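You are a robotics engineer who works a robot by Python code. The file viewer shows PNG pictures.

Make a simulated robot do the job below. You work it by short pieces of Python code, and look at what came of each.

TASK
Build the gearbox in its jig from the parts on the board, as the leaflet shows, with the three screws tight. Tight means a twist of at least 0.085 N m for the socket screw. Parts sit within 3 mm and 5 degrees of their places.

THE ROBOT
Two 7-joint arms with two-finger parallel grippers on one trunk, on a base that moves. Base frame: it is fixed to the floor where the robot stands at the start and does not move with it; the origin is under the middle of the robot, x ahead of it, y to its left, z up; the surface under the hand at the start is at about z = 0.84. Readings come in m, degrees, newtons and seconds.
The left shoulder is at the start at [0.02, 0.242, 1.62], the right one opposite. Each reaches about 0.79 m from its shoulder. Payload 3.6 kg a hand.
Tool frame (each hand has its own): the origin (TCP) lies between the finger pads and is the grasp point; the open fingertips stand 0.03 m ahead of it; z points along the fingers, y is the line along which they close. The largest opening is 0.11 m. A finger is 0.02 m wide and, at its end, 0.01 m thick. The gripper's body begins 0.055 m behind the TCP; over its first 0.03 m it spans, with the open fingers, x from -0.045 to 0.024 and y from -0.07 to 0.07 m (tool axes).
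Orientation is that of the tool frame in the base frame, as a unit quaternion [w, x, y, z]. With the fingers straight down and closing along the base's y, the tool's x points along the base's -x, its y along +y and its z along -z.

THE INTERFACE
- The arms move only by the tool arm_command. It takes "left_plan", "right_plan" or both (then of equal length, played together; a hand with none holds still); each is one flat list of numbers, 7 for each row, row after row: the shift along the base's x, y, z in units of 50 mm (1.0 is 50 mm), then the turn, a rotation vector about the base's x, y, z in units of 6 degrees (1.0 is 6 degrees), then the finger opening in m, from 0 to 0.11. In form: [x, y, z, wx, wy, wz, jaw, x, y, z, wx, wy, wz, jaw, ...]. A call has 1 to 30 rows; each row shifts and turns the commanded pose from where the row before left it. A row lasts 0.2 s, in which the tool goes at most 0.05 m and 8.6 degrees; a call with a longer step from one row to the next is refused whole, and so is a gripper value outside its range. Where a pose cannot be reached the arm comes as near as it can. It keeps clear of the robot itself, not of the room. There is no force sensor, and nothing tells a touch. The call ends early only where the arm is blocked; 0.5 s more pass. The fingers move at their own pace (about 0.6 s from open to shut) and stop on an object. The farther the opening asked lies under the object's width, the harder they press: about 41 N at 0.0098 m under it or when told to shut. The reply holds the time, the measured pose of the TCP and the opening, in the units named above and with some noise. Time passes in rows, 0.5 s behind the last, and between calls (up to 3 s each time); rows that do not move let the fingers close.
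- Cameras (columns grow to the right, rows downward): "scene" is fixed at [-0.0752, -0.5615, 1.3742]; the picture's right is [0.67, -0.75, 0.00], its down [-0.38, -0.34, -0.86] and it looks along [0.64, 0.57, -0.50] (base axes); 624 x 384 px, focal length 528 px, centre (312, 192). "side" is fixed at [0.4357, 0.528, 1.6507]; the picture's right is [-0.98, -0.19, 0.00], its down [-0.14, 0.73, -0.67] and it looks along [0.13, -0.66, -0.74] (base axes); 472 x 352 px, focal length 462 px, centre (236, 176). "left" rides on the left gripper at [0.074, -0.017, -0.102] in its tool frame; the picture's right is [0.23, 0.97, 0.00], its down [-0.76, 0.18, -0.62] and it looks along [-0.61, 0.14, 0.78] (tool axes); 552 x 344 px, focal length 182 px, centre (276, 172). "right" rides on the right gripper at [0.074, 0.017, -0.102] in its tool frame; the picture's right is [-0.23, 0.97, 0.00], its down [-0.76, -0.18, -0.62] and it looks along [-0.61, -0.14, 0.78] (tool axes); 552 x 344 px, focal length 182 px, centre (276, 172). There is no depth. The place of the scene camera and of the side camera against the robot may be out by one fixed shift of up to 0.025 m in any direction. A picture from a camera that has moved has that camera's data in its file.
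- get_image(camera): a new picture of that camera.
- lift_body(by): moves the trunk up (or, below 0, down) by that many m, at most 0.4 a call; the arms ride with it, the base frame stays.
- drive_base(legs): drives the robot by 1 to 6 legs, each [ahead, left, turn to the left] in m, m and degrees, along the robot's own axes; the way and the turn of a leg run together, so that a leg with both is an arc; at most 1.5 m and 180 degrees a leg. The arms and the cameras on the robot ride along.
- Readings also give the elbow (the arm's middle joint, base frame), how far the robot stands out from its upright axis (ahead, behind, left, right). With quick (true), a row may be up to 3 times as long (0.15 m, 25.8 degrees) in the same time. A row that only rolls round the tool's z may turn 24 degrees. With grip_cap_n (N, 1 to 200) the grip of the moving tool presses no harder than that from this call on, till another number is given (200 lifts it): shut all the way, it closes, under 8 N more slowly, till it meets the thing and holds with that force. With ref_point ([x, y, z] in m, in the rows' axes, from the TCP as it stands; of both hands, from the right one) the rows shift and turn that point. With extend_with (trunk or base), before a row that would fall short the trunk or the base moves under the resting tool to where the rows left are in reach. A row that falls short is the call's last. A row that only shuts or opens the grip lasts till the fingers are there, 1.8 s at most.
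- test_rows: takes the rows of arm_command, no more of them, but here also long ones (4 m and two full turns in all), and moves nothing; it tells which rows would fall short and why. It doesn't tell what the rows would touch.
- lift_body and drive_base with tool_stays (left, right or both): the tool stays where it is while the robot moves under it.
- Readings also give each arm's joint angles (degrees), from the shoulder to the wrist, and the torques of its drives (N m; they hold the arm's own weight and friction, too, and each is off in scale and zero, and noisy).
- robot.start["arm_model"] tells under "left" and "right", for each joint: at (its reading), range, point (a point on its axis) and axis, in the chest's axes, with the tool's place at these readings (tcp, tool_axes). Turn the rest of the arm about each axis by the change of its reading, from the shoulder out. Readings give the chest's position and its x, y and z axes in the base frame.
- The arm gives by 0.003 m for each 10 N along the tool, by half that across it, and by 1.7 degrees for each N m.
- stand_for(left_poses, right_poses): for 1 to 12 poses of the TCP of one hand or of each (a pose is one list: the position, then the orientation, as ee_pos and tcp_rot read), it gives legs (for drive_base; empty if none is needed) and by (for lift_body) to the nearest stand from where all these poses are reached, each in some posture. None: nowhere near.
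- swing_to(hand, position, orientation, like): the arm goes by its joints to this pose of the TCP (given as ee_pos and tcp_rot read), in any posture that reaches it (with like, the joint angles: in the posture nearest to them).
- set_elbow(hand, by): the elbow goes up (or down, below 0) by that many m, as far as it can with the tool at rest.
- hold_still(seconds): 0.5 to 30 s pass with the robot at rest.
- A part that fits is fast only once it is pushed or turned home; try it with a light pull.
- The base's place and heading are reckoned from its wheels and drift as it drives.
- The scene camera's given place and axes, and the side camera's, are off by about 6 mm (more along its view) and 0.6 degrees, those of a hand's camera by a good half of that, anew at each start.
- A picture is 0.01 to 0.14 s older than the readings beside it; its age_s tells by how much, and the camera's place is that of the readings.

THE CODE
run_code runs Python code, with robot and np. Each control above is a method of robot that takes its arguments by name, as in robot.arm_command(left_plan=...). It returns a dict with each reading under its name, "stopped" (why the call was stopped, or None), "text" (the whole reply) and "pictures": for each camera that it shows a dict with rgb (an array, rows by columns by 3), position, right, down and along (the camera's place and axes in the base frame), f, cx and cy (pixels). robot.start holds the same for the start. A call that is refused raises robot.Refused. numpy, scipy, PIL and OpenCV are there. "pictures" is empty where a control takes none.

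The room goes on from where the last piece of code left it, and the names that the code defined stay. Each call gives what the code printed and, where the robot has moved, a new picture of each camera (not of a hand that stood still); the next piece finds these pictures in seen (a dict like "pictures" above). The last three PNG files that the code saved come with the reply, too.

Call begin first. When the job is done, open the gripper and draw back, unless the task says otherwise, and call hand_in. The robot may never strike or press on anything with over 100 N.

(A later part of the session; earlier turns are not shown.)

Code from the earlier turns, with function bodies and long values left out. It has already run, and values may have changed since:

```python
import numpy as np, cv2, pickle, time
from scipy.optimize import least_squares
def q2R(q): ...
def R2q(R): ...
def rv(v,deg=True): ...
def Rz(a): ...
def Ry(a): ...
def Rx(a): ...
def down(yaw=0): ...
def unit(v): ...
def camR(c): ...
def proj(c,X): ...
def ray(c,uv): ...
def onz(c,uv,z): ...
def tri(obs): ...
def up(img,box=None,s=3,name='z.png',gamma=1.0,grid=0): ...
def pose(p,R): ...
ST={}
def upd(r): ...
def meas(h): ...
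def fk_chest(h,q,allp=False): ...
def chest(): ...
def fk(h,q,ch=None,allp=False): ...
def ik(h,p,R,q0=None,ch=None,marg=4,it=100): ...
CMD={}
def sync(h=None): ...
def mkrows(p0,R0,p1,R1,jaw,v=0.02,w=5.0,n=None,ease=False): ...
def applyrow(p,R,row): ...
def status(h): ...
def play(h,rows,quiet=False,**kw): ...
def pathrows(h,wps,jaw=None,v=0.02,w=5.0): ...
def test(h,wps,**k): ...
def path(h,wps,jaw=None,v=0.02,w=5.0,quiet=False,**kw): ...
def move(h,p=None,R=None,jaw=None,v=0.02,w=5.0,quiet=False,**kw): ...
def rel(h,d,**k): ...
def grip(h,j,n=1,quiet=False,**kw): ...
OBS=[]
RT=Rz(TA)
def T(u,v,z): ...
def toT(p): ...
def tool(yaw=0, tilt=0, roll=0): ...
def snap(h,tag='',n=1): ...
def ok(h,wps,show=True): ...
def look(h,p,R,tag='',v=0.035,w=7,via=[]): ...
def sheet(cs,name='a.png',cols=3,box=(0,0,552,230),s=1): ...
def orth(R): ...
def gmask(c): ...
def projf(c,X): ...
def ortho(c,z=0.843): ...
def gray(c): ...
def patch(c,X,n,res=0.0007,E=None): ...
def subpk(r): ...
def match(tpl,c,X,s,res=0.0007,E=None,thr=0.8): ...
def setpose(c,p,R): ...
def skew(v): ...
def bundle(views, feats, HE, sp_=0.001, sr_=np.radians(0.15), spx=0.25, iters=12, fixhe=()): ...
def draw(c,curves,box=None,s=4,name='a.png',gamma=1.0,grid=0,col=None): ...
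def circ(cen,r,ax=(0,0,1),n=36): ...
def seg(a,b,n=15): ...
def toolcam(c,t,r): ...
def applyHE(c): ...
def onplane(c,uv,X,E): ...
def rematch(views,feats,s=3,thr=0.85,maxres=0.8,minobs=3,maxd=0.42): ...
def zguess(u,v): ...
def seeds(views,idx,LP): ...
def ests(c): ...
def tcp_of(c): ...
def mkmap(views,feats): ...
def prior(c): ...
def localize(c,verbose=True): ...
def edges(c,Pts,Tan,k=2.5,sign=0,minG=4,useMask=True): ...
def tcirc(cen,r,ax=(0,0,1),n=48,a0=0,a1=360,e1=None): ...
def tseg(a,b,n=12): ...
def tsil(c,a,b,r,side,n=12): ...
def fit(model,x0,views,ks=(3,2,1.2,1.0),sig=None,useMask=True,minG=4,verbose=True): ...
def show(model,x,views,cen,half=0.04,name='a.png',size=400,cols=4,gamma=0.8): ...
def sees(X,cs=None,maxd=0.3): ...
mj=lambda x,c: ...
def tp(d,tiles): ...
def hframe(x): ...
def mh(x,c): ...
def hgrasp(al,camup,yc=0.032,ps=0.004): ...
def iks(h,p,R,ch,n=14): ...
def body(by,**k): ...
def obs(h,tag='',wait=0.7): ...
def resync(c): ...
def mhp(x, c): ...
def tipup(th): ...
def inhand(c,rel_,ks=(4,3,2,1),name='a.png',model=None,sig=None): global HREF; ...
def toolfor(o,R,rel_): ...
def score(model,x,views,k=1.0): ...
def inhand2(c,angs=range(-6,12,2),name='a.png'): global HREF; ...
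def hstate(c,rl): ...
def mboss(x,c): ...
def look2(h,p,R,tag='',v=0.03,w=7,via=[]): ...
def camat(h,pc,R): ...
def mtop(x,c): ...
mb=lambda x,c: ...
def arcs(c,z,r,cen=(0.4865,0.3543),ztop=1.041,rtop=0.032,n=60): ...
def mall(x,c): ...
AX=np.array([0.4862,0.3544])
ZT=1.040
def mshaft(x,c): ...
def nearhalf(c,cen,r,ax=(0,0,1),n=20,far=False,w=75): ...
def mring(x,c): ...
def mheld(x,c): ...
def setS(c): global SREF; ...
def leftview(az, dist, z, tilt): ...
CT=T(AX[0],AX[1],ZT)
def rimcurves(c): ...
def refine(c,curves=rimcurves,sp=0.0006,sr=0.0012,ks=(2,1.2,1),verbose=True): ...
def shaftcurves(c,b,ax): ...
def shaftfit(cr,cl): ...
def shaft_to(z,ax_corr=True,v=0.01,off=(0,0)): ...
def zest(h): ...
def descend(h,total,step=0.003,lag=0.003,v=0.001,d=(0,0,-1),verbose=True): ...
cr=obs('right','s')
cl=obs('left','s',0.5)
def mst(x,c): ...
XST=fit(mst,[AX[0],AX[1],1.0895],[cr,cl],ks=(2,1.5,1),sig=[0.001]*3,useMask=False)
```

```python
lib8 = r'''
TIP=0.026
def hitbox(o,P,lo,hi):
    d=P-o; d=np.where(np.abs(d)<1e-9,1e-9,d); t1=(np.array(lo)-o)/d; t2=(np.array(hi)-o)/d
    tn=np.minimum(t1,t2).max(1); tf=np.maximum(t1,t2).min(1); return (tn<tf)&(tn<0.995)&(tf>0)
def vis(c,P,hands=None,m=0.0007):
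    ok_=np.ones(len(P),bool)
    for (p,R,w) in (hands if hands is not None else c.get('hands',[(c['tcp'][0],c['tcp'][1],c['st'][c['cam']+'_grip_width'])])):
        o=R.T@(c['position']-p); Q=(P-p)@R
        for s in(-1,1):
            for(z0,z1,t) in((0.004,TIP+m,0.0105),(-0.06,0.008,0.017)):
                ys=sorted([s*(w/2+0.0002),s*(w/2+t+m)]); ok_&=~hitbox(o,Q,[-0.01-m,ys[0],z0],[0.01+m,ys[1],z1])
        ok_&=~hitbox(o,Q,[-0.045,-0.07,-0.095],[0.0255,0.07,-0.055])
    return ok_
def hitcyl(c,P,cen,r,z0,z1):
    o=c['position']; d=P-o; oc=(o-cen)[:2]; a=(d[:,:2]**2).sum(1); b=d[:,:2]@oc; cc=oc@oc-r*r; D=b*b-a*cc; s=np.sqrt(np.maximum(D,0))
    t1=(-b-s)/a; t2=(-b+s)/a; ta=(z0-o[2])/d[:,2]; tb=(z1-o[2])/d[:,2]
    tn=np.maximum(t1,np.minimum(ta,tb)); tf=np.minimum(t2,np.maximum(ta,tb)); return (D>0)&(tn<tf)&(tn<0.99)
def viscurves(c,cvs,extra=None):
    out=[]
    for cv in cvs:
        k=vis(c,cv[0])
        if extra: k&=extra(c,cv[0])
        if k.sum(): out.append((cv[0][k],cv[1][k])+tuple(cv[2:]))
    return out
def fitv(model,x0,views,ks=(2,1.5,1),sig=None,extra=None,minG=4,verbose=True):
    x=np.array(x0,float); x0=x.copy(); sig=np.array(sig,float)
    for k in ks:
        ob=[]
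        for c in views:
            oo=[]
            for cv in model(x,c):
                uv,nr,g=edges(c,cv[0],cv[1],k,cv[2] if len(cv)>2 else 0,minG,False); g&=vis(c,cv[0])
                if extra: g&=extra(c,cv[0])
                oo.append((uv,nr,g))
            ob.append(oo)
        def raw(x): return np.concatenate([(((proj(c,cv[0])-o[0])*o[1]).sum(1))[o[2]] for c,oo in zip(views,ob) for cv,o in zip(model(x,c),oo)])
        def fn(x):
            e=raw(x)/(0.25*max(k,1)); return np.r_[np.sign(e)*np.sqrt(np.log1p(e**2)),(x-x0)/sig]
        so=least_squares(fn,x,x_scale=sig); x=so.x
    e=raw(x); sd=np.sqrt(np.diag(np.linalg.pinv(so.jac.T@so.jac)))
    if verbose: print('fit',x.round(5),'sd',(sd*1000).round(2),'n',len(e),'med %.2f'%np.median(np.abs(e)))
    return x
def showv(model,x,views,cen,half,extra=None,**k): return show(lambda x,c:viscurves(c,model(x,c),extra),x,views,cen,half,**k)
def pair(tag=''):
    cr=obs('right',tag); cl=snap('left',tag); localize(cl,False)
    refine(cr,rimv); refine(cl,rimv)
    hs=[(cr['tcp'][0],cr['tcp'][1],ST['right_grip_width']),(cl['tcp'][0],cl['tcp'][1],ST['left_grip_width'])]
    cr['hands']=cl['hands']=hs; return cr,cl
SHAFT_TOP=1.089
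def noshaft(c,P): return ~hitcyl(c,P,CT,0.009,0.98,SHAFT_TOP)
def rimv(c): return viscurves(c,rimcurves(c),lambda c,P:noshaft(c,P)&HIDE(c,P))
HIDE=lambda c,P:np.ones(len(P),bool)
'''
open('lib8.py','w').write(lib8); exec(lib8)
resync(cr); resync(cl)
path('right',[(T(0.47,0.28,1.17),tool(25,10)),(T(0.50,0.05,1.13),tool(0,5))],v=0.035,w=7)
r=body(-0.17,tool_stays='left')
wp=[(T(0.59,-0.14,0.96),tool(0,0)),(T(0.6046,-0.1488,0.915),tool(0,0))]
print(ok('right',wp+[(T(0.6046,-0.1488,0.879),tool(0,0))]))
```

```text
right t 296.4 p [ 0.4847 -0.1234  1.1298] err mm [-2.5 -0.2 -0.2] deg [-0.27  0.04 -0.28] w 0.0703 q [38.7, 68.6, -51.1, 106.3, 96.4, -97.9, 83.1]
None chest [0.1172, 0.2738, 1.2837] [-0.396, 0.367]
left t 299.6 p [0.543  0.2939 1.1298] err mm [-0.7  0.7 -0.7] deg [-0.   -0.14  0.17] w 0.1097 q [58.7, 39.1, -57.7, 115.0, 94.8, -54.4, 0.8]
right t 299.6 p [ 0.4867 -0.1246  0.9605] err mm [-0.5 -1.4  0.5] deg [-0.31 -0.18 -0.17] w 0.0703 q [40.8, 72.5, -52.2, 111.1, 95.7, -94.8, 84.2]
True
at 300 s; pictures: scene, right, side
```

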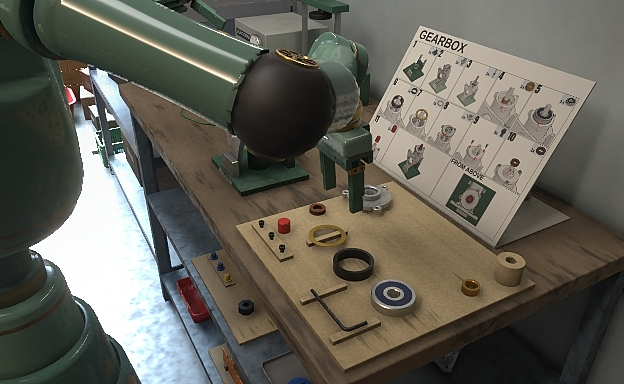

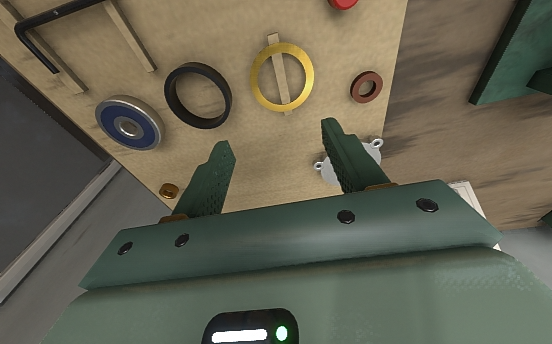

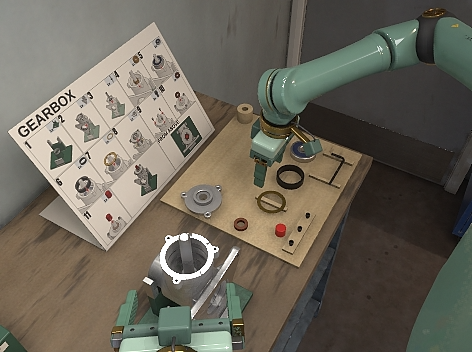

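```python
RINGS={'spacer':dict(ro=0.0128,ri=0.0092,h=0.0118),'bearing':dict(ro=0.0315,ri=0.009,h=0.017),'ring':dict(ro=0.0315,ri=0.0273,h=0.0168),'shim':dict(ro=0.0316,ri=0.0238,h=0.001),'seal':dict(ro=0.0149,ri=0.0085,h=0.0085),'cap':dict(ro=0.0108,ri=0,h=0.0195)}
def ringcurves(c,name,top,ax):
    d=RINGS[name]; out=[]; above=(c['position']-top)@ax>0.01; bot=top-ax*d['h']
    if name=='bearing':
        if above: out+=[tcirc(top,d.get('rb1',0.0258),ax,48),tcirc(top,d.get('rb0',0.0145),ax,36),nearhalf(c,top-ax*0.0005,d['ro']-0.0005,ax,30,far=True,w=85)]
        out+=[nearhalf(c,bot+ax*0.0005,d['ro']-0.0005,ax,30)]
    else:
        if above:
            out+=[tcirc(top,d['ro'],ax,48)]
            if d['ri']: out+=[nearhalf(c,top,d['ri'],ax,20,w=85)]+([nearhalf(c,top,d['ri'],ax,20,far=True,w=85)] if name in('shim','seal','ring') else [])
        else: out+=[nearhalf(c,top,d['ro'],ax,20)]
        if d['h']>0.004: out+=[nearhalf(c,bot,d['ro'],ax,24)]
    if d['h']>0.004:
        for s in(-1,1): out+=[tsil(c,top-ax*0.001,bot+ax*0.001,d['ro'],s,8)]
    return out
def mr(name): return lambda x,c:ringcurves(c,name,T(*x[:3]),unit(T(x[3],x[4],1)))
def locate(name,c,xy,ztop,ks=(3,2,1),nm='a.png'):
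    x=fitv(mr(name),[xy[0],xy[1],ztop,0,0],[c],ks=ks,sig=[0.003,0.003,0.0002,0.002,0.002])
    if nm: showv(mr(name),x,[c],T(*x[:3]),RINGS[name]['ro']*1.3+0.015,name=nm,size=700)
    return x
def centre_on(name,xy,ztop,zg,R,jaw,hover=0.02,tol=0.0007):
    move('right',T(xy[0],xy[1],zg+hover),R,jaw=jaw,v=0.02,quiet=True)
    c=obs('right',name); resync(c); x=locate(name,c,xy,ztop,nm=None)
    move('right',T(x[0],x[1],zg),R,v=0.005,quiet=True)
    for it in range(3):
        c=obs('right',name); x=locate(name,c,x[:2],ztop); e=np.r_[x[:2],zg]-toT(c['tcp'][0]); print('to go mm',(e*1000).round(1))
        if np.abs(e).max()<tol or it==2: break
        rel('right',RT@e*0.8,v=0.001,quiet=True)
    return c,x
path('right',wp[:1],v=0.03,jaw=0.045)
c,x=centre_on('spacer',(0.6046,-0.1488),0.8628,0.8795,tool(0,0),0.045)
```

```text
right t 301.7 p [ 0.5044 -0.333   0.9587] err mm [-2.7 -0.5 -1.3] deg [ 0.  -0.   0.2] w 0.0452 q [44.5, 71.2, -45.8, 65.8, 107.8, -96.5, 38.8]
loc right n 4 med 0.00 d [0. 0. 0.] [0. 0. 0.] tcpT [ 0.6025 -0.1497  0.8983] vs cmd(T) mm [-2.1 -0.9 -1.2] deg [-0.23 -0.17  0.17]
fit [ 0.6037 -0.1484  0.8627 -0.0008  0.001 ] sd [0.09 0.04 0.16 1.95 1.95] n 100 med 0.11
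loc right n 2 med 0.00 d [0. 0. 0.] [0. 0. 0.] tcpT [ 0.6058 -0.1486  0.8814] vs cmd(T) mm [ 2.1 -0.2  1.9] deg [0.48 0.13 0.07]
fit [ 0.6048 -0.149   0.8629 -0.0011  0.0003] sd [0.08 0.04 0.15 1.93 1.94] n 102 med 0.14
to go mm [-1.  -0.4 -1.9]
loc right n 3 med 0.00 d [0. 0. 0.] [0. 0. 0.] tcpT [ 0.6046 -0.1483  0.8788] vs cmd(T) mm [1.7 0.4 0.8] deg [0.44 0.12 0.  ]
fit [ 0.6038 -0.1484  0.8626 -0.0008  0.0007] sd [0.09 0.05 0.16 1.94 1.96] n 99 med 0.21
to go mm [-0.8 -0.   0.7]
loc right n 3 med 0.00 d [0. 0. 0.] [0. 0. 0.] tcpT [ 0.6044 -0.1491  0.8796] vs cmd(T) mm [ 2.2 -0.3  1.1] deg [0.51 0.13 0.01]
fit [ 0.6041 -0.1496  0.8628 -0.0012  0.0007] sd [0.09 0.04 0.15 1.94 1.95] n 101 med 0.16
to go mm [-0.3 -0.6 -0.1]
at 308 s; pictures: scene, right, side, a.png
```

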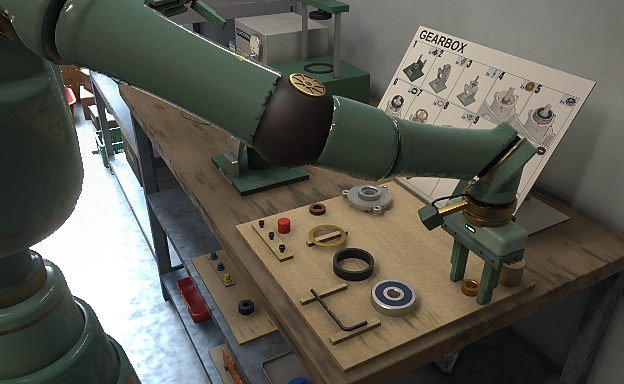

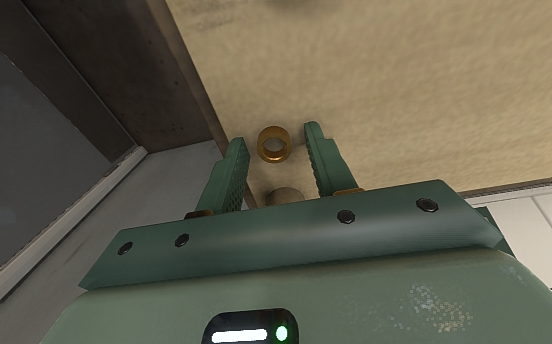

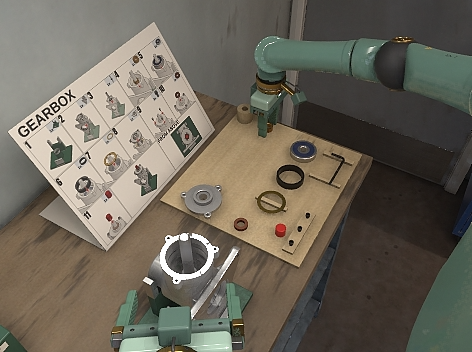

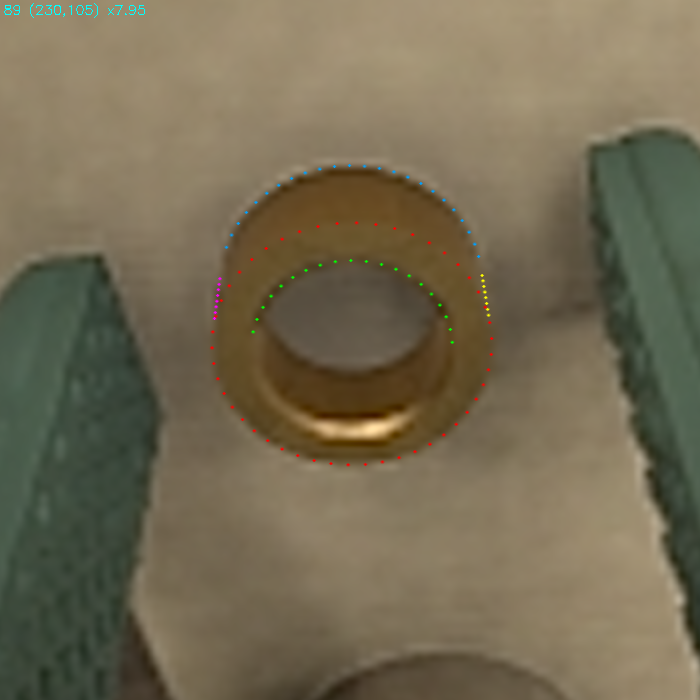

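```python
HELD={}
def take(name,c,x,wid,cap=200,lift=0.04):
    p,R=c['tcp']; rl=(R.T@(T(*x[:3])-p),R.T@np.array([0,0,1.]))
    grip('right',wid+0.006,quiet=True,grip_cap_n=cap); grip('right',0.0,3)
    rel('right',[0,0,0.008],v=0.003,quiet=True); rel('right',[0,0,lift-0.008],v=0.012)
    c=obs('right',name); HELD['name']=name; HELD['rel']=rl
    measure_held([c],c,sig=[0.001,0.001,0.0005,0.01,0.01]); return c
def heldx(c):
    p,R=c['tcp']; top=toT(p+R@HELD['rel'][0]); ax=toT(R@HELD['rel'][1]); return np.r_[top,ax[:2]/ax[2]]
def measure_held(views,cr,sig=[0.0007,0.0007,0.0005,0.01,0.01],extra=None,more=None,half=None,ks=(2,1.5,1),update=True):
    name=HELD['name']; m=HELD.get('model') or mr(name)
    x=fitv(m,heldx(cr),views,sig=sig,extra=extra,ks=ks); p,R=cr['tcp']
    rl=(R.T@(T(*x[:3])-p),R.T@unit(T(x[3],x[4],1))); print('in hand mm',(rl[0]*1000).round(2),'axis',rl[1].round(4),'| off axis mm',((x[:2]-AX)*1000).round(2),'top z %.4f'%x[2],'tilt deg',np.degrees(x[3:5]).round(2))
    if update: HELD['rel']=rl
    show(lambda x,c:viscurves(c,m(x,c),extra)+(more(c) if more else []),x,views,T(*x[:3])-[0,0,0.01],half or RINGS[name]['ro']*1.3+0.02,name='a.png',size=800)
    return x
c=take('spacer',c,x,0.0256)
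```

```text
right t 309.6 p [ 0.5169 -0.346   0.8795] err mm [ 1.3 -1.1  1. ] deg [ 0.47  0.03 -0.02] w 0.0245 q [45.2, 58.7, -45.4, 44.6, 99.6, -87.9, 24.3]
right t 311.6 p [ 0.5153 -0.3458  0.921 ] err mm [-0.3 -0.9  2.5] deg [ 0.47  0.03 -0.02] w 0.0245 q [45.5, 63.7, -44.7, 52.8, 103.0, -93.6, 30.5]
loc right n 5 med 0.00 d [0. 0. 0.] [0. 0. 0.] tcpT [ 0.6029 -0.1498  0.9208] vs cmd(T) mm [ 0.7 -1.   2.3] deg [0.45 0.19 0.07]
fit [ 0.6029 -0.1495  0.904   0.0006 -0.0024] sd [0.12 0.06 0.24 4.81 6.45] n 84 med 0.09
in hand mm [-0.05  0.13 16.77] axis [ 0.0028  0.0054 -1.    ] | off axis mm [ 116.7 -503.9] top z 0.9040 tilt deg [ 0.03 -0.14]
at 312 s; pictures: scene, right, side, a.png
```

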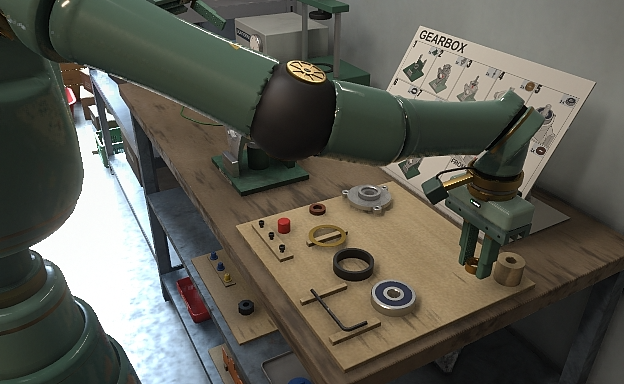

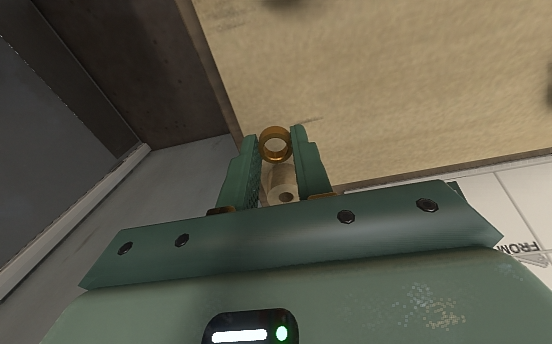

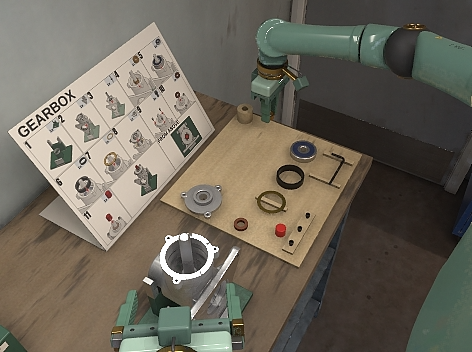

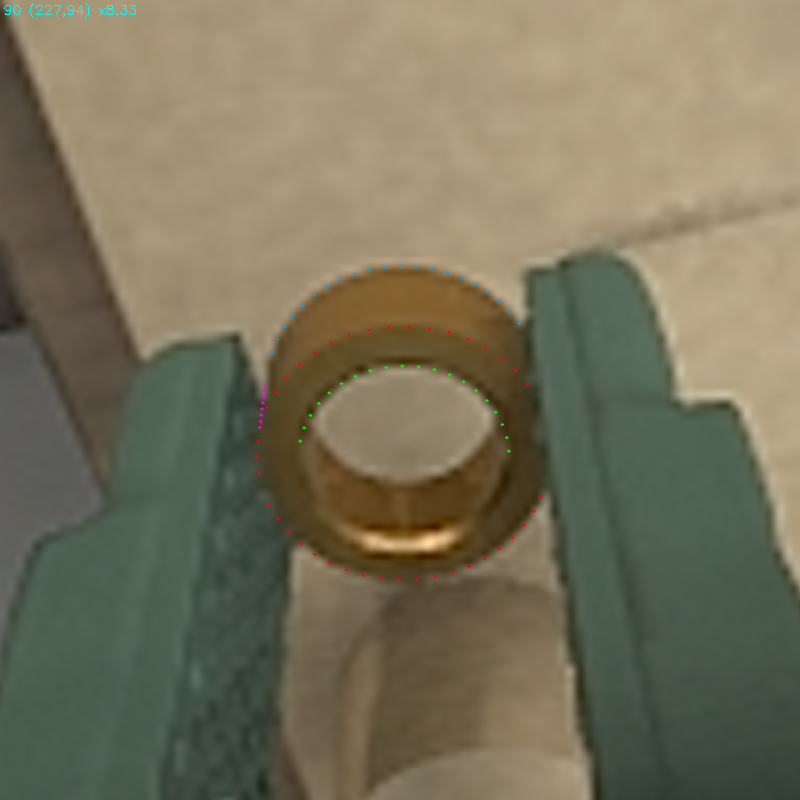

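```python
def held_to(ztop,R=None,off=(0,0),v=0.02,level=True,quiet=True,w=5,via=[]):
    R=CMD['right'][1] if R is None else R
    if level: R=rv(np.cross(R@HELD['rel'][1],[0,0,1]),False)@R
    wp=via+[(T(AX[0]+off[0],AX[1]+off[1],ztop)-R@HELD['rel'][0],R)]
    assert ok('right',wp); path('right',wp,v=v,w=w,quiet=quiet)
def shaftv(c): return viscurves(c,mst([AX[0],AX[1],SHAFT_TOP],c)[:2],HIDE)
def align(target=(0,0),tol=0.0004,n=4,gain=0.8,extra=None,**k):
    for it in range(n):
        cr,cl=pair(HELD['name']); x=measure_held([cr,cl],cr,extra=extra or noshaft,more=lambda c:rimv(c)+shaftv(c),**k)
        e=AX+np.array(target)-x[:2]
        if np.linalg.norm(e)<tol or it==n-1: break
        rel('right',T(e[0]*gain,e[1]*gain,0),v=0.001,quiet=True)
    return x,cr,cl
resync(c)
move('right',T(0.50,0.05,1.0),tool(15,0),v=0.03)
r=body(0.15,tool_stays='left')
held_to(SHAFT_TOP+0.005+0.0118,tool(35,0),via=[(T(0.48,0.30,1.15),tool(35,0)),(T(AX[0],AX[1],1.14),tool(35,0))])
x,cr,cl=align()
```

```text
right t 314.3 p [ 0.487  -0.1223  0.9986] err mm [-0.2  0.9 -1.4] deg [-0.   -0.11 -0.14] w 0.0245 q [45.7, 71.9, -49.7, 109.9, 108.9, -107.0, 72.4]
None chest [0.0965, 0.2764, 1.4315] [-0.546, 0.217]
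left t 316.9 p [0.5428 0.295  1.1292] err mm [-0.9  1.8 -1.3] deg [0.04 0.07 0.05] w 0.1097 q [40.6, 33.4, -59.8, 96.9, 96.7, -43.4, -29.8]
right t 316.9 p [ 0.4883 -0.1226  1.1475] err mm [ 1.1  0.6 -2.5] deg [-0.   -0.11 -0.14] w 0.0245 q [51.1, 69.5, -57.9, 104.7, 109.4, -106.1, 70.5]
loc right n 285 med 0.11 d [-0.3 -0.1  0.2] [-0.02  0.12  0.03] tcpT [0.4878 0.3542 1.1218] vs cmd(T) mm [ 1.5 -0.  -0.7] deg [-0.1  -0.42 -0.31]
refine right [-0.2  -0.02  0.14] [0. 0. 0.] n 131 med 0.16 tcp [0.4876 0.3542 1.122 ] vs cmd [ 1.3 -0.1 -0.6]
refine left [ 0.25 -0.05 -0.27] [0.01 0.02 0.01] n 137 med 0.14 tcp [0.411  0.4615 1.1309] vs cmd [-0.4  0.7  0.4]
Traceback (most recent call last):
  File "code63", line 19, in <module>
    x,cr,cl=align()
            ~~~~~^^
  File "code63", line 10, in align
    cr,cl=pair(HELD['name']); x=measure_held([cr,cl],cr,extra=extra or noshaft,more=lambda c:rimv(c)+shaftv(c),**k)
                                ~~~~~~~~~~~~^^^^^^^^^^^^^^^^^^^^^^^^^^^^^^^^^^^^^^^^^^^^^^^^^^^^^^^^^^^^^^^^^^^^^^^
  File "code62", line 13, in measure_held
    x=fitv(m,heldx(cr),views,sig=sig,extra=extra,ks=ks); p,R=cr['tcp']
ValueError: operands could not be broadcast together with shapes (48,2) (20,2)
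at 321 s; pictures: scene, right, side
```

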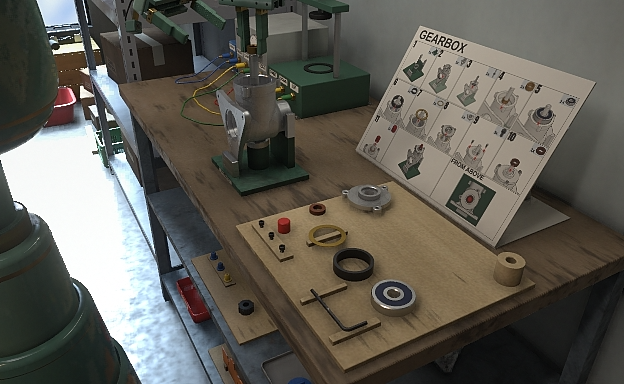

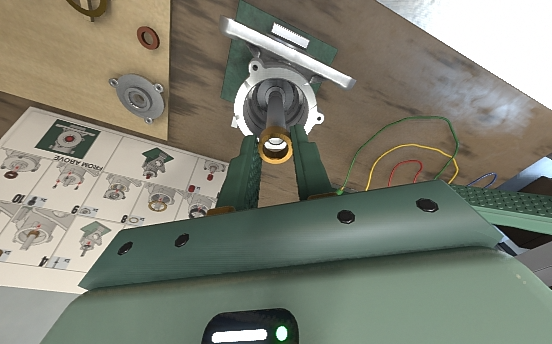

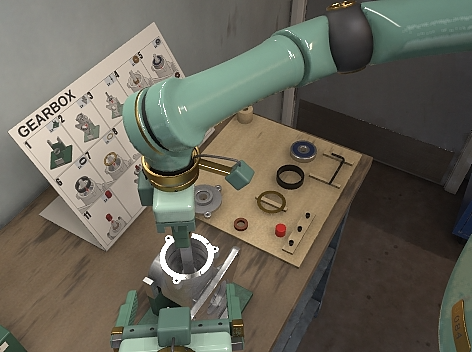

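```python
def ringcurves(c,name,top,ax):
    d=RINGS[name]; out=[]; above=c.setdefault('ab'+name,(c['position']-top)@ax>0.02); bot=top-ax*d['h']
    if name=='bearing':
        if above: out+=[tcirc(top,d.get('rb1',0.0258),ax,48),tcirc(top,d.get('rb0',0.0145),ax,36),nearhalf(c,top-ax*0.0005,d['ro']-0.0005,ax,30,far=True,w=85)]
        out+=[nearhalf(c,bot+ax*0.0005,d['ro']-0.0005,ax,30)]
    else:
        if above:
            out+=[tcirc(top,d['ro'],ax,48)]
            if d['ri']: out+=[nearhalf(c,top,d['ri'],ax,20,w=85)]+([nearhalf(c,top,d['ri'],ax,20,far=True,w=85)] if name in('shim','seal','ring') else [])
        else: out+=[nearhalf(c,top,d['ro'],ax,20)]
        if d['h']>0.004: out+=[nearhalf(c,bot,d['ro'],ax,24)]
    if d['h']>0.004:
        for s in(-1,1): out+=[tsil(c,top-ax*0.001,bot+ax*0.001,d['ro'],s,8)]
    return out
x,cr,cl=align()
```

```text
loc right n 283 med 0.13 d [-0.4 -0.1  0.1] [-0.02  0.1   0.03] tcpT [0.4878 0.354  1.1218] vs cmd(T) mm [ 1.5 -0.3 -0.8] deg [-0.1  -0.44 -0.32]
refine right [-0.16  0.02  0.17] [0. 0. 0.] n 132 med 0.17 tcp [0.4877 0.354  1.1219] vs cmd [ 1.3 -0.2 -0.6]
refine left [ 0.26 -0.08 -0.28] [0.02 0.02 0.01] n 135 med 0.15 tcp [0.4111 0.4614 1.1309] vs cmd [-0.3  0.6  0.4]
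fit [ 0.4878  0.3543  1.1049 -0.0158  0.0083] sd [0.06 0.05 0.09 5.29 6.32] n 122 med 0.25
in hand mm [-0.25  0.22 17.07] axis [ 0.0058  0.0156 -0.9999] | off axis mm [ 1.56 -0.07] top z 1.1049 tilt deg [-0.91  0.48]
loc right n 284 med 0.13 d [-0.2 -0.2 -0.6] [-0.    0.07  0.01] tcpT [0.4866 0.3545 1.1217] vs cmd(T) mm [ 1.6  0.2 -0.8] deg [-0.11 -0.41 -0.32]
refine right [-0.21 -0.01  0.06] [0.   0.01 0.  ] n 127 med 0.17 tcp [0.4864 0.3545 1.1218] vs cmd [ 1.4  0.2 -0.8]
refine left [ 0.27 -0.04 -0.35] [0.02 0.02 0.01] n 131 med 0.14 tcp [0.411  0.4614 1.1309] vs cmd [-0.4  0.6  0.4]
fit [ 0.4865  0.3549  1.1047 -0.0211  0.0121] sd [0.06 0.05 0.09 5.17 6.22] n 121 med 0.22
in hand mm [-0.28  0.33 17.09] axis [ 0.0085  0.0219 -0.9997] | off axis mm [0.29 0.53] top z 1.1047 tilt deg [-1.21  0.7 ]
loc right n 289 med 0.12 d [-0.2 -0.3 -0.6] [-0.    0.07  0.01] tcpT [0.4867 0.3545 1.1218] vs cmd(T) mm [ 1.8  0.6 -0.8] deg [-0.11 -0.41 -0.32]
refine right [-0.21  0.02  0.07] [0.   0.01 0.  ] n 125 med 0.16 tcp [0.4864 0.3545 1.1218] vs cmd [ 1.6  0.6 -0.7]
refine left [ 0.26 -0.08 -0.37] [0.02 0.02 0.01] n 131 med 0.15 tcp [0.4111 0.4614 1.1309] vs cmd [-0.3  0.6  0.4]
fit [ 0.4865  0.3549  1.1047 -0.0229  0.0148] sd [0.06 0.05 0.09 5.27 6.17] n 120 med 0.21
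in hand mm [-0.29  0.3  17.1 ] axis [ 0.0085  0.0251 -0.9996] | off axis mm [0.34 0.51] top z 1.1047 tilt deg [-1.31  0.85]
loc right n 287 med 0.12 d [-0.5  0.4 -0.2] [-0.01  0.06  0.05] tcpT [0.486  0.3542 1.1213] vs cmd(T) mm [ 1.4  0.8 -1.2] deg [-0.11 -0.37 -0.33]
refine right [-0.31  0.   -0.05] [0.   0.01 0.  ] n 131 med 0.15 tcp [0.4856 0.3542 1.1213] vs cmd [ 1.1  0.8 -1.3]
refine left [ 0.25 -0.05 -0.36] [0.02 0.02 0.01] n 132 med 0.15 tcp [0.411  0.4614 1.1309] vs cmd [-0.4  0.6  0.4]
fit [ 0.4857  0.3546  1.1043 -0.0233  0.0254] sd [0.06 0.05 0.09 5.14 6.08] n 121 med 0.21
in hand mm [-0.23  0.29 17.01] axis [ 0.0034  0.0345 -0.9994] | off axis mm [-0.53  0.2 ] top z 1.1043 tilt deg [-1.34  1.46]
at 326 s; pictures: scene, side, a.png
```

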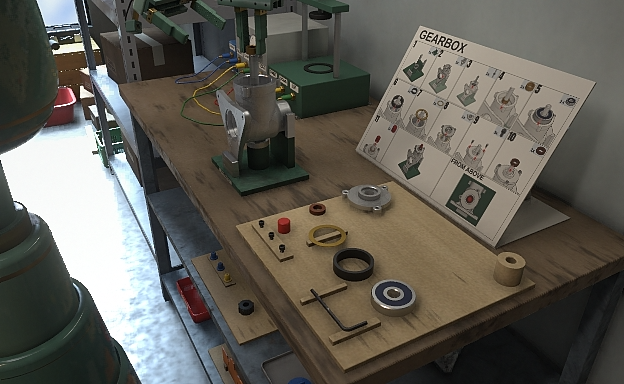

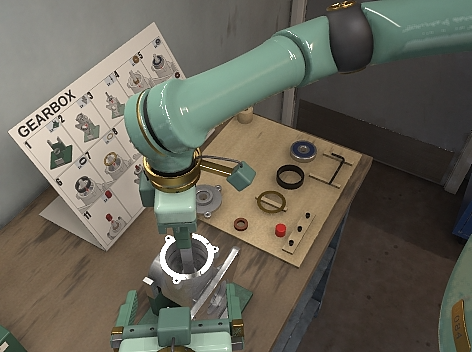

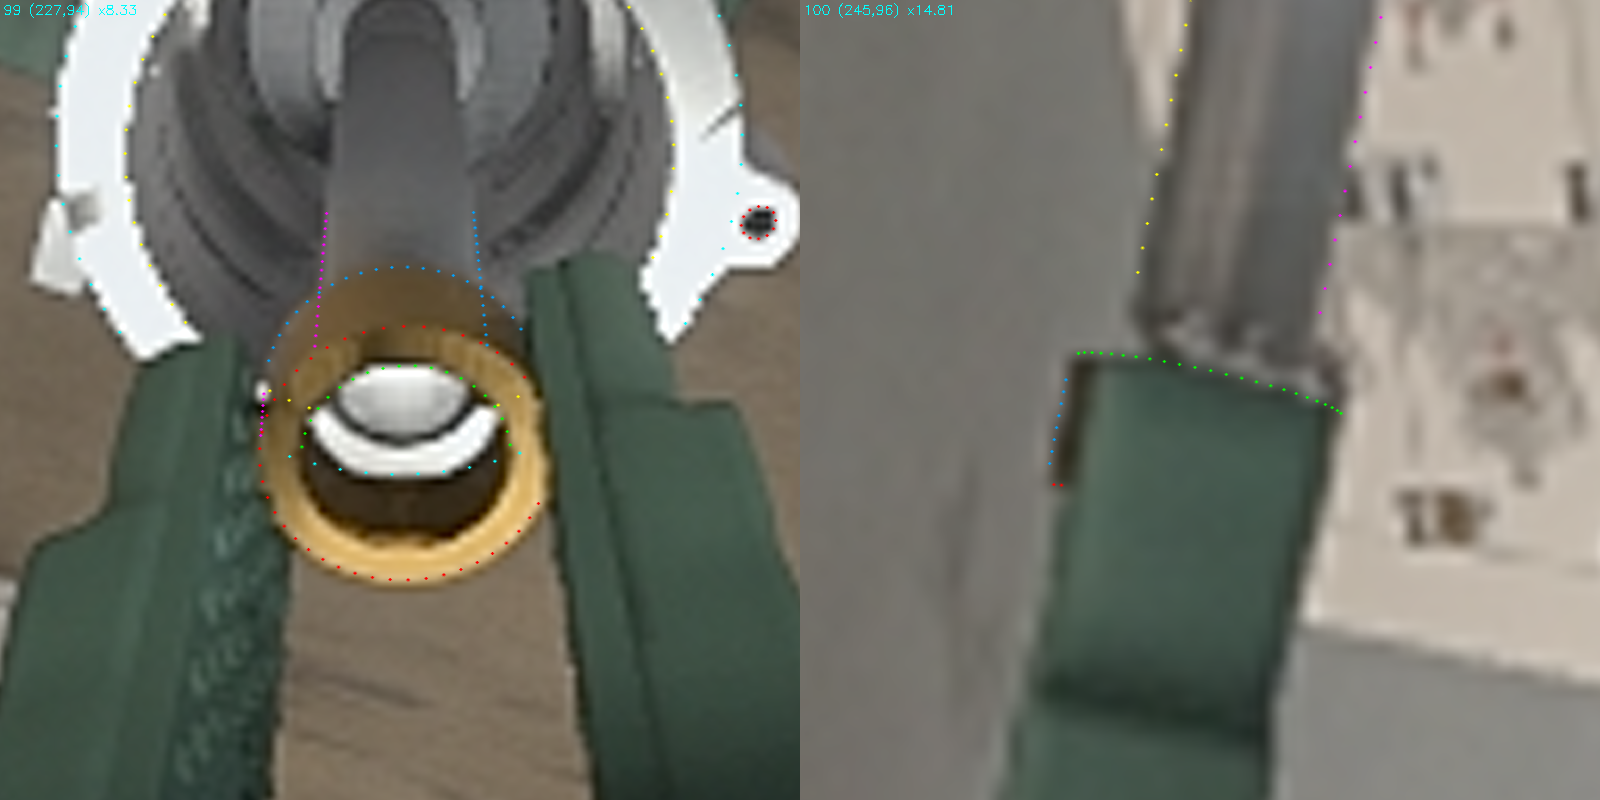

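```python
hit=descend('right',0.018,0.003,lag=0.003,v=0.001)
if not hit: hit=descend('right',0.048,0.006,lag=0.003,v=0.003)
cr,cl=pair('spacer'); x=measure_held([cr],cr,extra=noshaft,more=lambda c:rimv(c),update=False)
```

```text
z 1.1194 err [ 0.9 -0.6 -0.2] [15.38, 0.65, 6.62, 3.2, -0.1, 0.09, -0.05] 0.0245
z 1.1178 err [ 0.7 -0.2  1.2] [15.45, 0.13, 6.78, 3.2, -0.11, 0.07, 0.03] 0.0245
z 1.1135 err [ 1.2  0.9 -0.1] [15.81, -0.56, 6.76, 3.14, 0.0, -0.01, 0.0] 0.0245
z 1.1112 err [1.  0.8 0.6] [15.59, -0.27, 6.27, 3.17, 0.01, 0.04, 0.01] 0.0245
z 1.1072 err [ 0.4  0.3 -0.4] [15.46, 0.12, 6.31, 3.44, 0.06, 0.04, 0.0] 0.0245
z 1.1026 err [ 1.1  1.9 -2. ] [15.34, -0.69, 6.63, 3.01, -0.02, 0.03, -0.04] 0.0245
z 1.0968 err [ 2.3  1.6 -1.8] [15.89, -0.09, 6.54, 3.71, -0.06, 0.13, 0.02] 0.0245
z 1.0917 err [ 0.2  1.4 -0.9] [15.08, -0.53, 6.31, 3.38, -0.07, 0.12, 0.0] 0.0245
z 1.0854 err [ 1.3  0.2 -1.2] [15.25, -1.07, 6.3, 3.21, -0.03, 0.14, -0.03] 0.0245
z 1.0791 err [ 1.9 -0.3 -1.5] [16.06, -0.55, 6.31, 3.1, -0.04, -0.02, -0.05] 0.0245
z 1.0725 err [ 1.7  1.3 -2.1] [15.23, -0.43, 6.04, 3.54, -0.05, 0.15, -0.01] 0.0245
z 1.0665 err [ 1.1 -0.4 -2.1] [15.26, -0.38, 5.98, 3.85, -0.03, 0.11, 0.02] 0.0245
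z 1.0615 err [-0.7  0.7 -1.1] [16.06, -0.88, 5.83, 3.38, 0.11, -0.02, -0.03] 0.0245
z 1.0560 err [ 1.  -0.4 -0.6] [14.96, -0.45, 5.72, 3.9, 0.03, 0.1, 0.01] 0.0245
loc right n 313 med 0.12 d [ 0.2  0.2 -0.4] [0.03 0.06 0.05] tcpT [0.4851 0.354  1.056 ] vs cmd(T) mm [ 0.6  0.6 -0.5] deg [-0.09 -0.39 -0.32]
refine right [-0.38  0.05 -0.09] [0.   0.01 0.  ] n 90 med 0.20 tcp [0.4848 0.354  1.0559] vs cmd [ 0.2  0.6 -0.6]
refine left [ 0.15  0.09 -0.32] [-0.01  0.01  0.01] n 138 med 0.14 tcp [0.411  0.4615 1.1309] vs cmd [-0.4  0.8  0.4]
fit [ 0.4846  0.3545  1.0392 -0.0162  0.0212] sd [0.16 0.08 0.36 5.88 7.  ] n 72 med 0.18
in hand mm [-0.11  0.42 16.73] axis [-0.0005  0.027  -0.9996] | off axis mm [-1.58  0.08] top z 1.0392 tilt deg [-0.93  1.21]
at 338 s; pictures: scene, right, side, a.png
```

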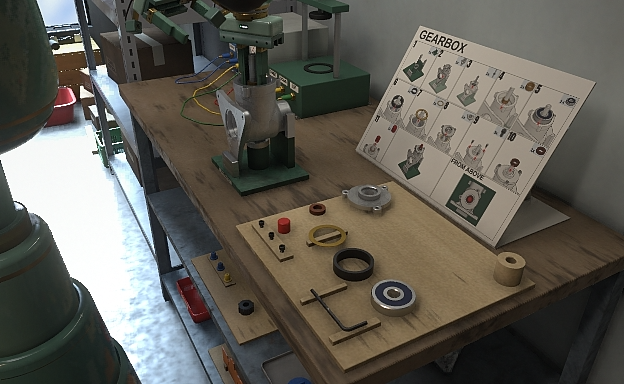

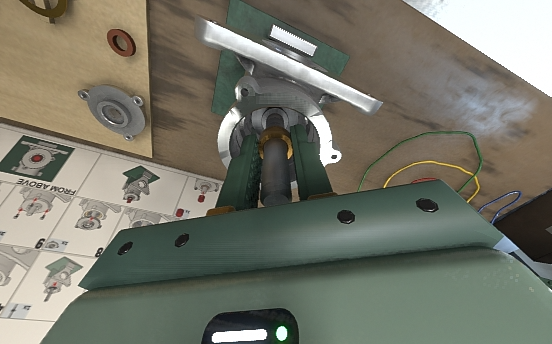

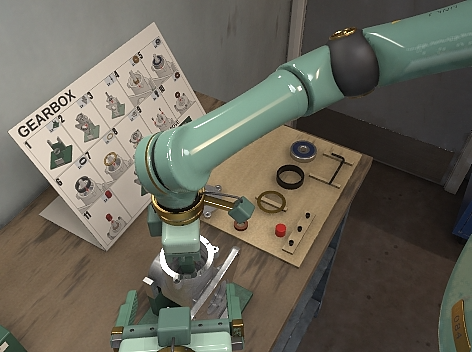

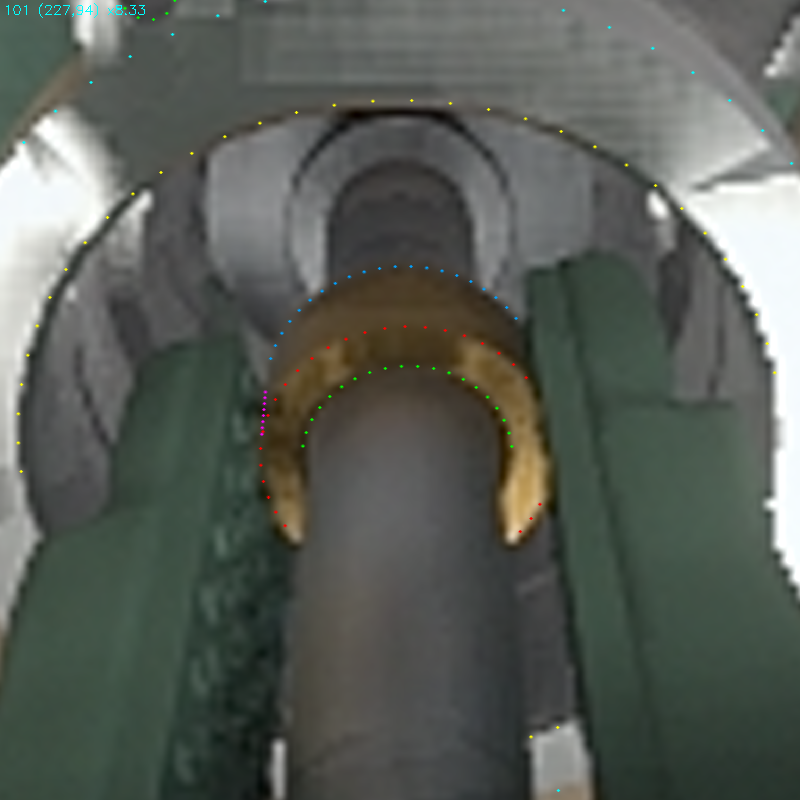

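```python
rel('right',T(0.0013,0,-0.007),v=0.002)
grip('right',0.030,3)
rel('right',[0,0,0.075],v=0.01); grip('right',0.08)
cr,cl=pair('spacer')
def inbore(c,P):
    d=c['position']-P; Q=P+d*((ZT-P[:,2:])/d[:,2:]); return (np.linalg.norm((Q-CT)[:,:2],axis=1)<0.0322)|(P[:,2]>ZT)
ex=lambda c,P:noshaft(c,P)&inbore(c,P)
x=fitv(mr('spacer'),[AX[0],AX[1],0.999,0,0],[cr],ks=(3,2,1),sig=[0.0003,0.0003,0.004,0.002,0.002],extra=ex)
showv(mr('spacer'),x,[cr],T(*x[:3]),0.04,extra=ex,size=900)
```

```text
right t 339.2 p [0.5782 0.1669 1.0487] err mm [ 1.  -0.1 -0.9] deg [-0.25 -0.35 -0.4 ] w 0.0245 q [56.3, 18.0, -70.0, 72.7, 89.8, -105.5, 68.4]
right t 340.2 p [0.5771 0.1673 1.0483] err mm [-0.1  0.3 -1.3] deg [-0.25 -0.35 -0.4 ] w 0.0302 q [56.3, 18.1, -70.0, 73.0, 89.9, -105.6, 68.5]
right t 342.2 p [0.5773 0.1666 1.1246] err mm [ 0.1 -0.4  0. ] deg [-0.23 -0.46 -0.4 ] w 0.0302 q [62.8, 21.1, -68.8, 81.4, 101.8, -117.1, 78.7]
right t 342.9 p [0.5773 0.1665 1.1242] err mm [ 0.1 -0.5 -0.4] deg [-0.25 -0.35 -0.4 ] w 0.0799 q [62.8, 21.1, -68.8, 81.4, 101.8, -117.1, 78.7]
loc right n 285 med 0.13 d [ 0.1 -0.1  0.4] [-0.02  0.02  0.07] tcpT [0.4863 0.3524 1.1246] vs cmd(T) mm [ 0.5 -1.   0.1] deg [-0.13 -0.34 -0.3 ]
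refine right [-0.26 -0.01  0.14] [0.   0.01 0.  ] n 165 med 0.16 tcp [0.4861 0.3524 1.1248] vs cmd [ 0.2 -1.   0.2]
refine left [ 0.29 -0.08 -0.33] [0.02 0.02 0.01] n 127 med 0.15 tcp [0.411  0.4613 1.1309] vs cmd [-0.4  0.6  0.4]
fit [0.4857 0.354  0.9991 0.0004 0.0002] sd [0.2  0.1  0.88 1.98 1.97] n 91 med 0.12
at 344 s; pictures: scene, right, side, a.png
```

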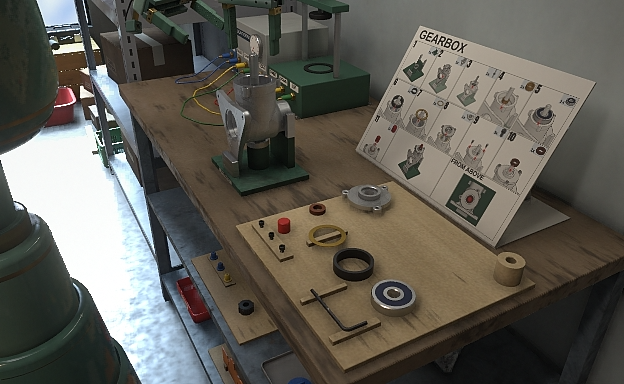

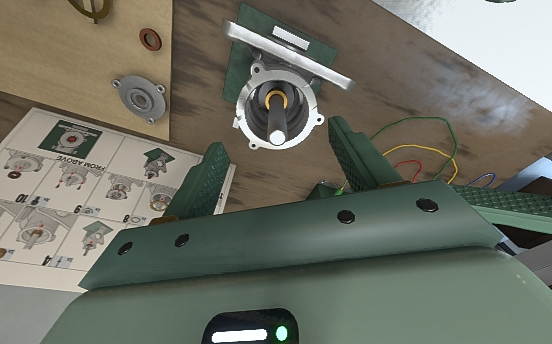

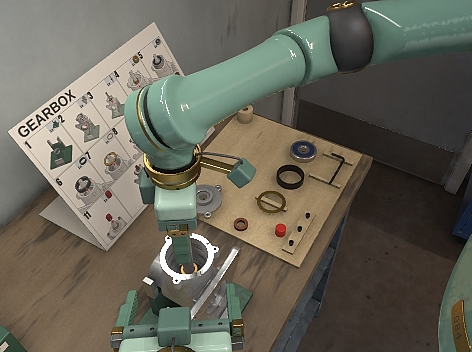

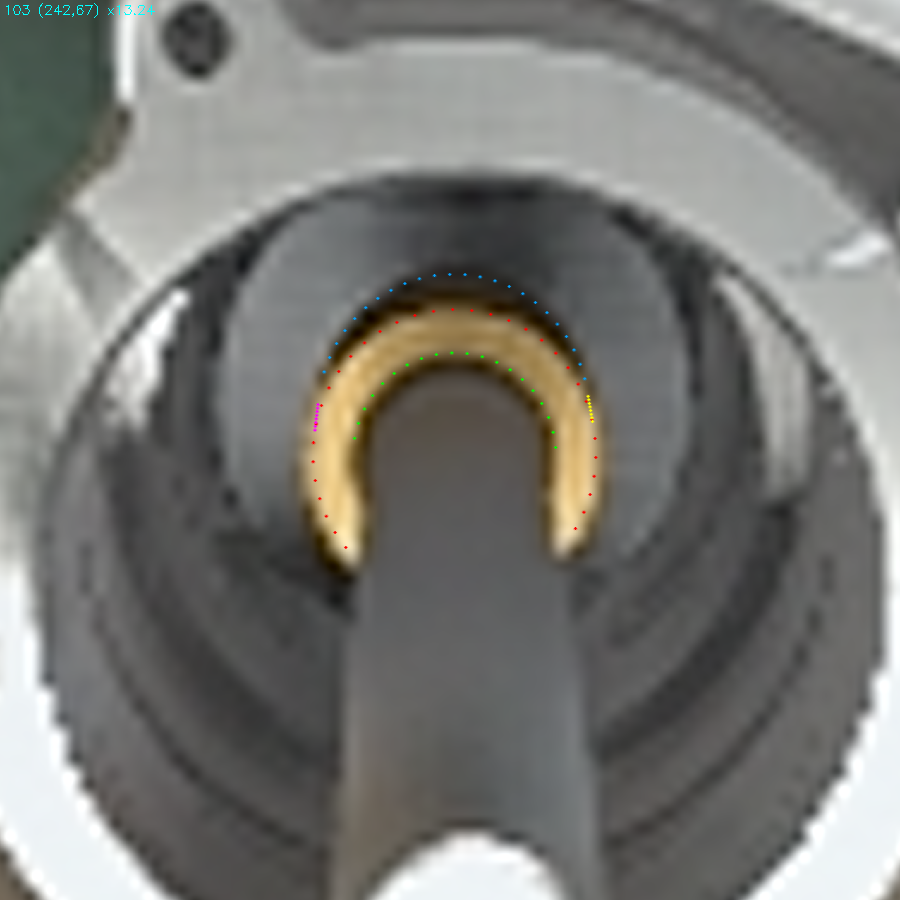

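```python
resync(cr)
def to_board(u,v,yaw=0,dz=-0.10,z=1.0):
    path('right',[(CMD['right'][0]+[0,0,max(0,1.15-CMD['right'][0][2])],None),(T(0.47,0.22,1.15),tool(0.5*(yaw+35),0)),(T(0.47,0.10,1.12),tool(yaw,0))],v=0.035,w=7,quiet=True)
    if dz: body(dz,tool_stays='left')
    wp=[(T(u,v,z),tool(yaw,0))]; assert ok('right',wp); path('right',wp,v=0.035,w=7)
def mbe(x,c):
    top=T(*x[:3]); return [tcirc(top,x[3],n=48),tcirc(top,x[4],n=36),nearhalf(c,top-[0,0,0.0005],x[5]-0.0005,n=30,far=True,w=85),nearhalf(c,T(x[0],x[1],0.8515),x[5]-0.0005,n=30)]
to_board(0.487,-0.116,0,-0.10,0.95)
c=obs('right','bearing')
vs_=[OBS[i] for i in(21,11,12,14,16,37,39)]+[c]
xb=fit(mbe,[0.487,-0.116,0.868,0.0258,0.0145,0.031],vs_,ks=(3,2,1.5,1),sig=[0.003]*6)
show(mbe,xb,vs_,T(*xb[:3]),0.045,'a.png',size=420)
```

```text
None chest [0.107, 0.2746, 1.3361] [-0.446, 0.317]
left t 348.1 p [0.5438 0.2939 1.1315] err mm [0.1 0.7 1. ] deg [ 0.02 -0.04  0.01] w 0.1097 q [51.3, 37.7, -58.9, 109.5, 93.8, -50.0, -9.3]
right t 348.1 p [ 0.4784 -0.0652  1.0191] err mm [ 2.4  0.7 -0.9] deg [0.02 0.11 0.32] w 0.0799 q [53.3, 66.4, -65.8, 112.1, 102.8, -101.3, 94.6]
right t 350.0 p [ 0.4209 -0.2744  0.9495] err mm [ 2.5  0.4 -0.5] deg [0.25 0.07 0.2 ] w 0.0799 q [36.3, 83.3, -64.6, 89.4, 103.3, -69.7, 45.3]
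loc right n 172 med 0.24 d [0.6 0.6 0.2] [ 0.04 -0.01  0.01] tcpT [ 0.4896 -0.113   0.9498] vs cmd(T) mm [ 2.6  3.  -0.2] deg [0.03 0.08 0.15]
fit [ 0.49   -0.1144  0.867   0.0262  0.0145  0.0319] sd [0. 0. 0. 0. 0. 0.] n 1083 med 0.09
at 351 s; pictures: scene, right, side, a.png
```

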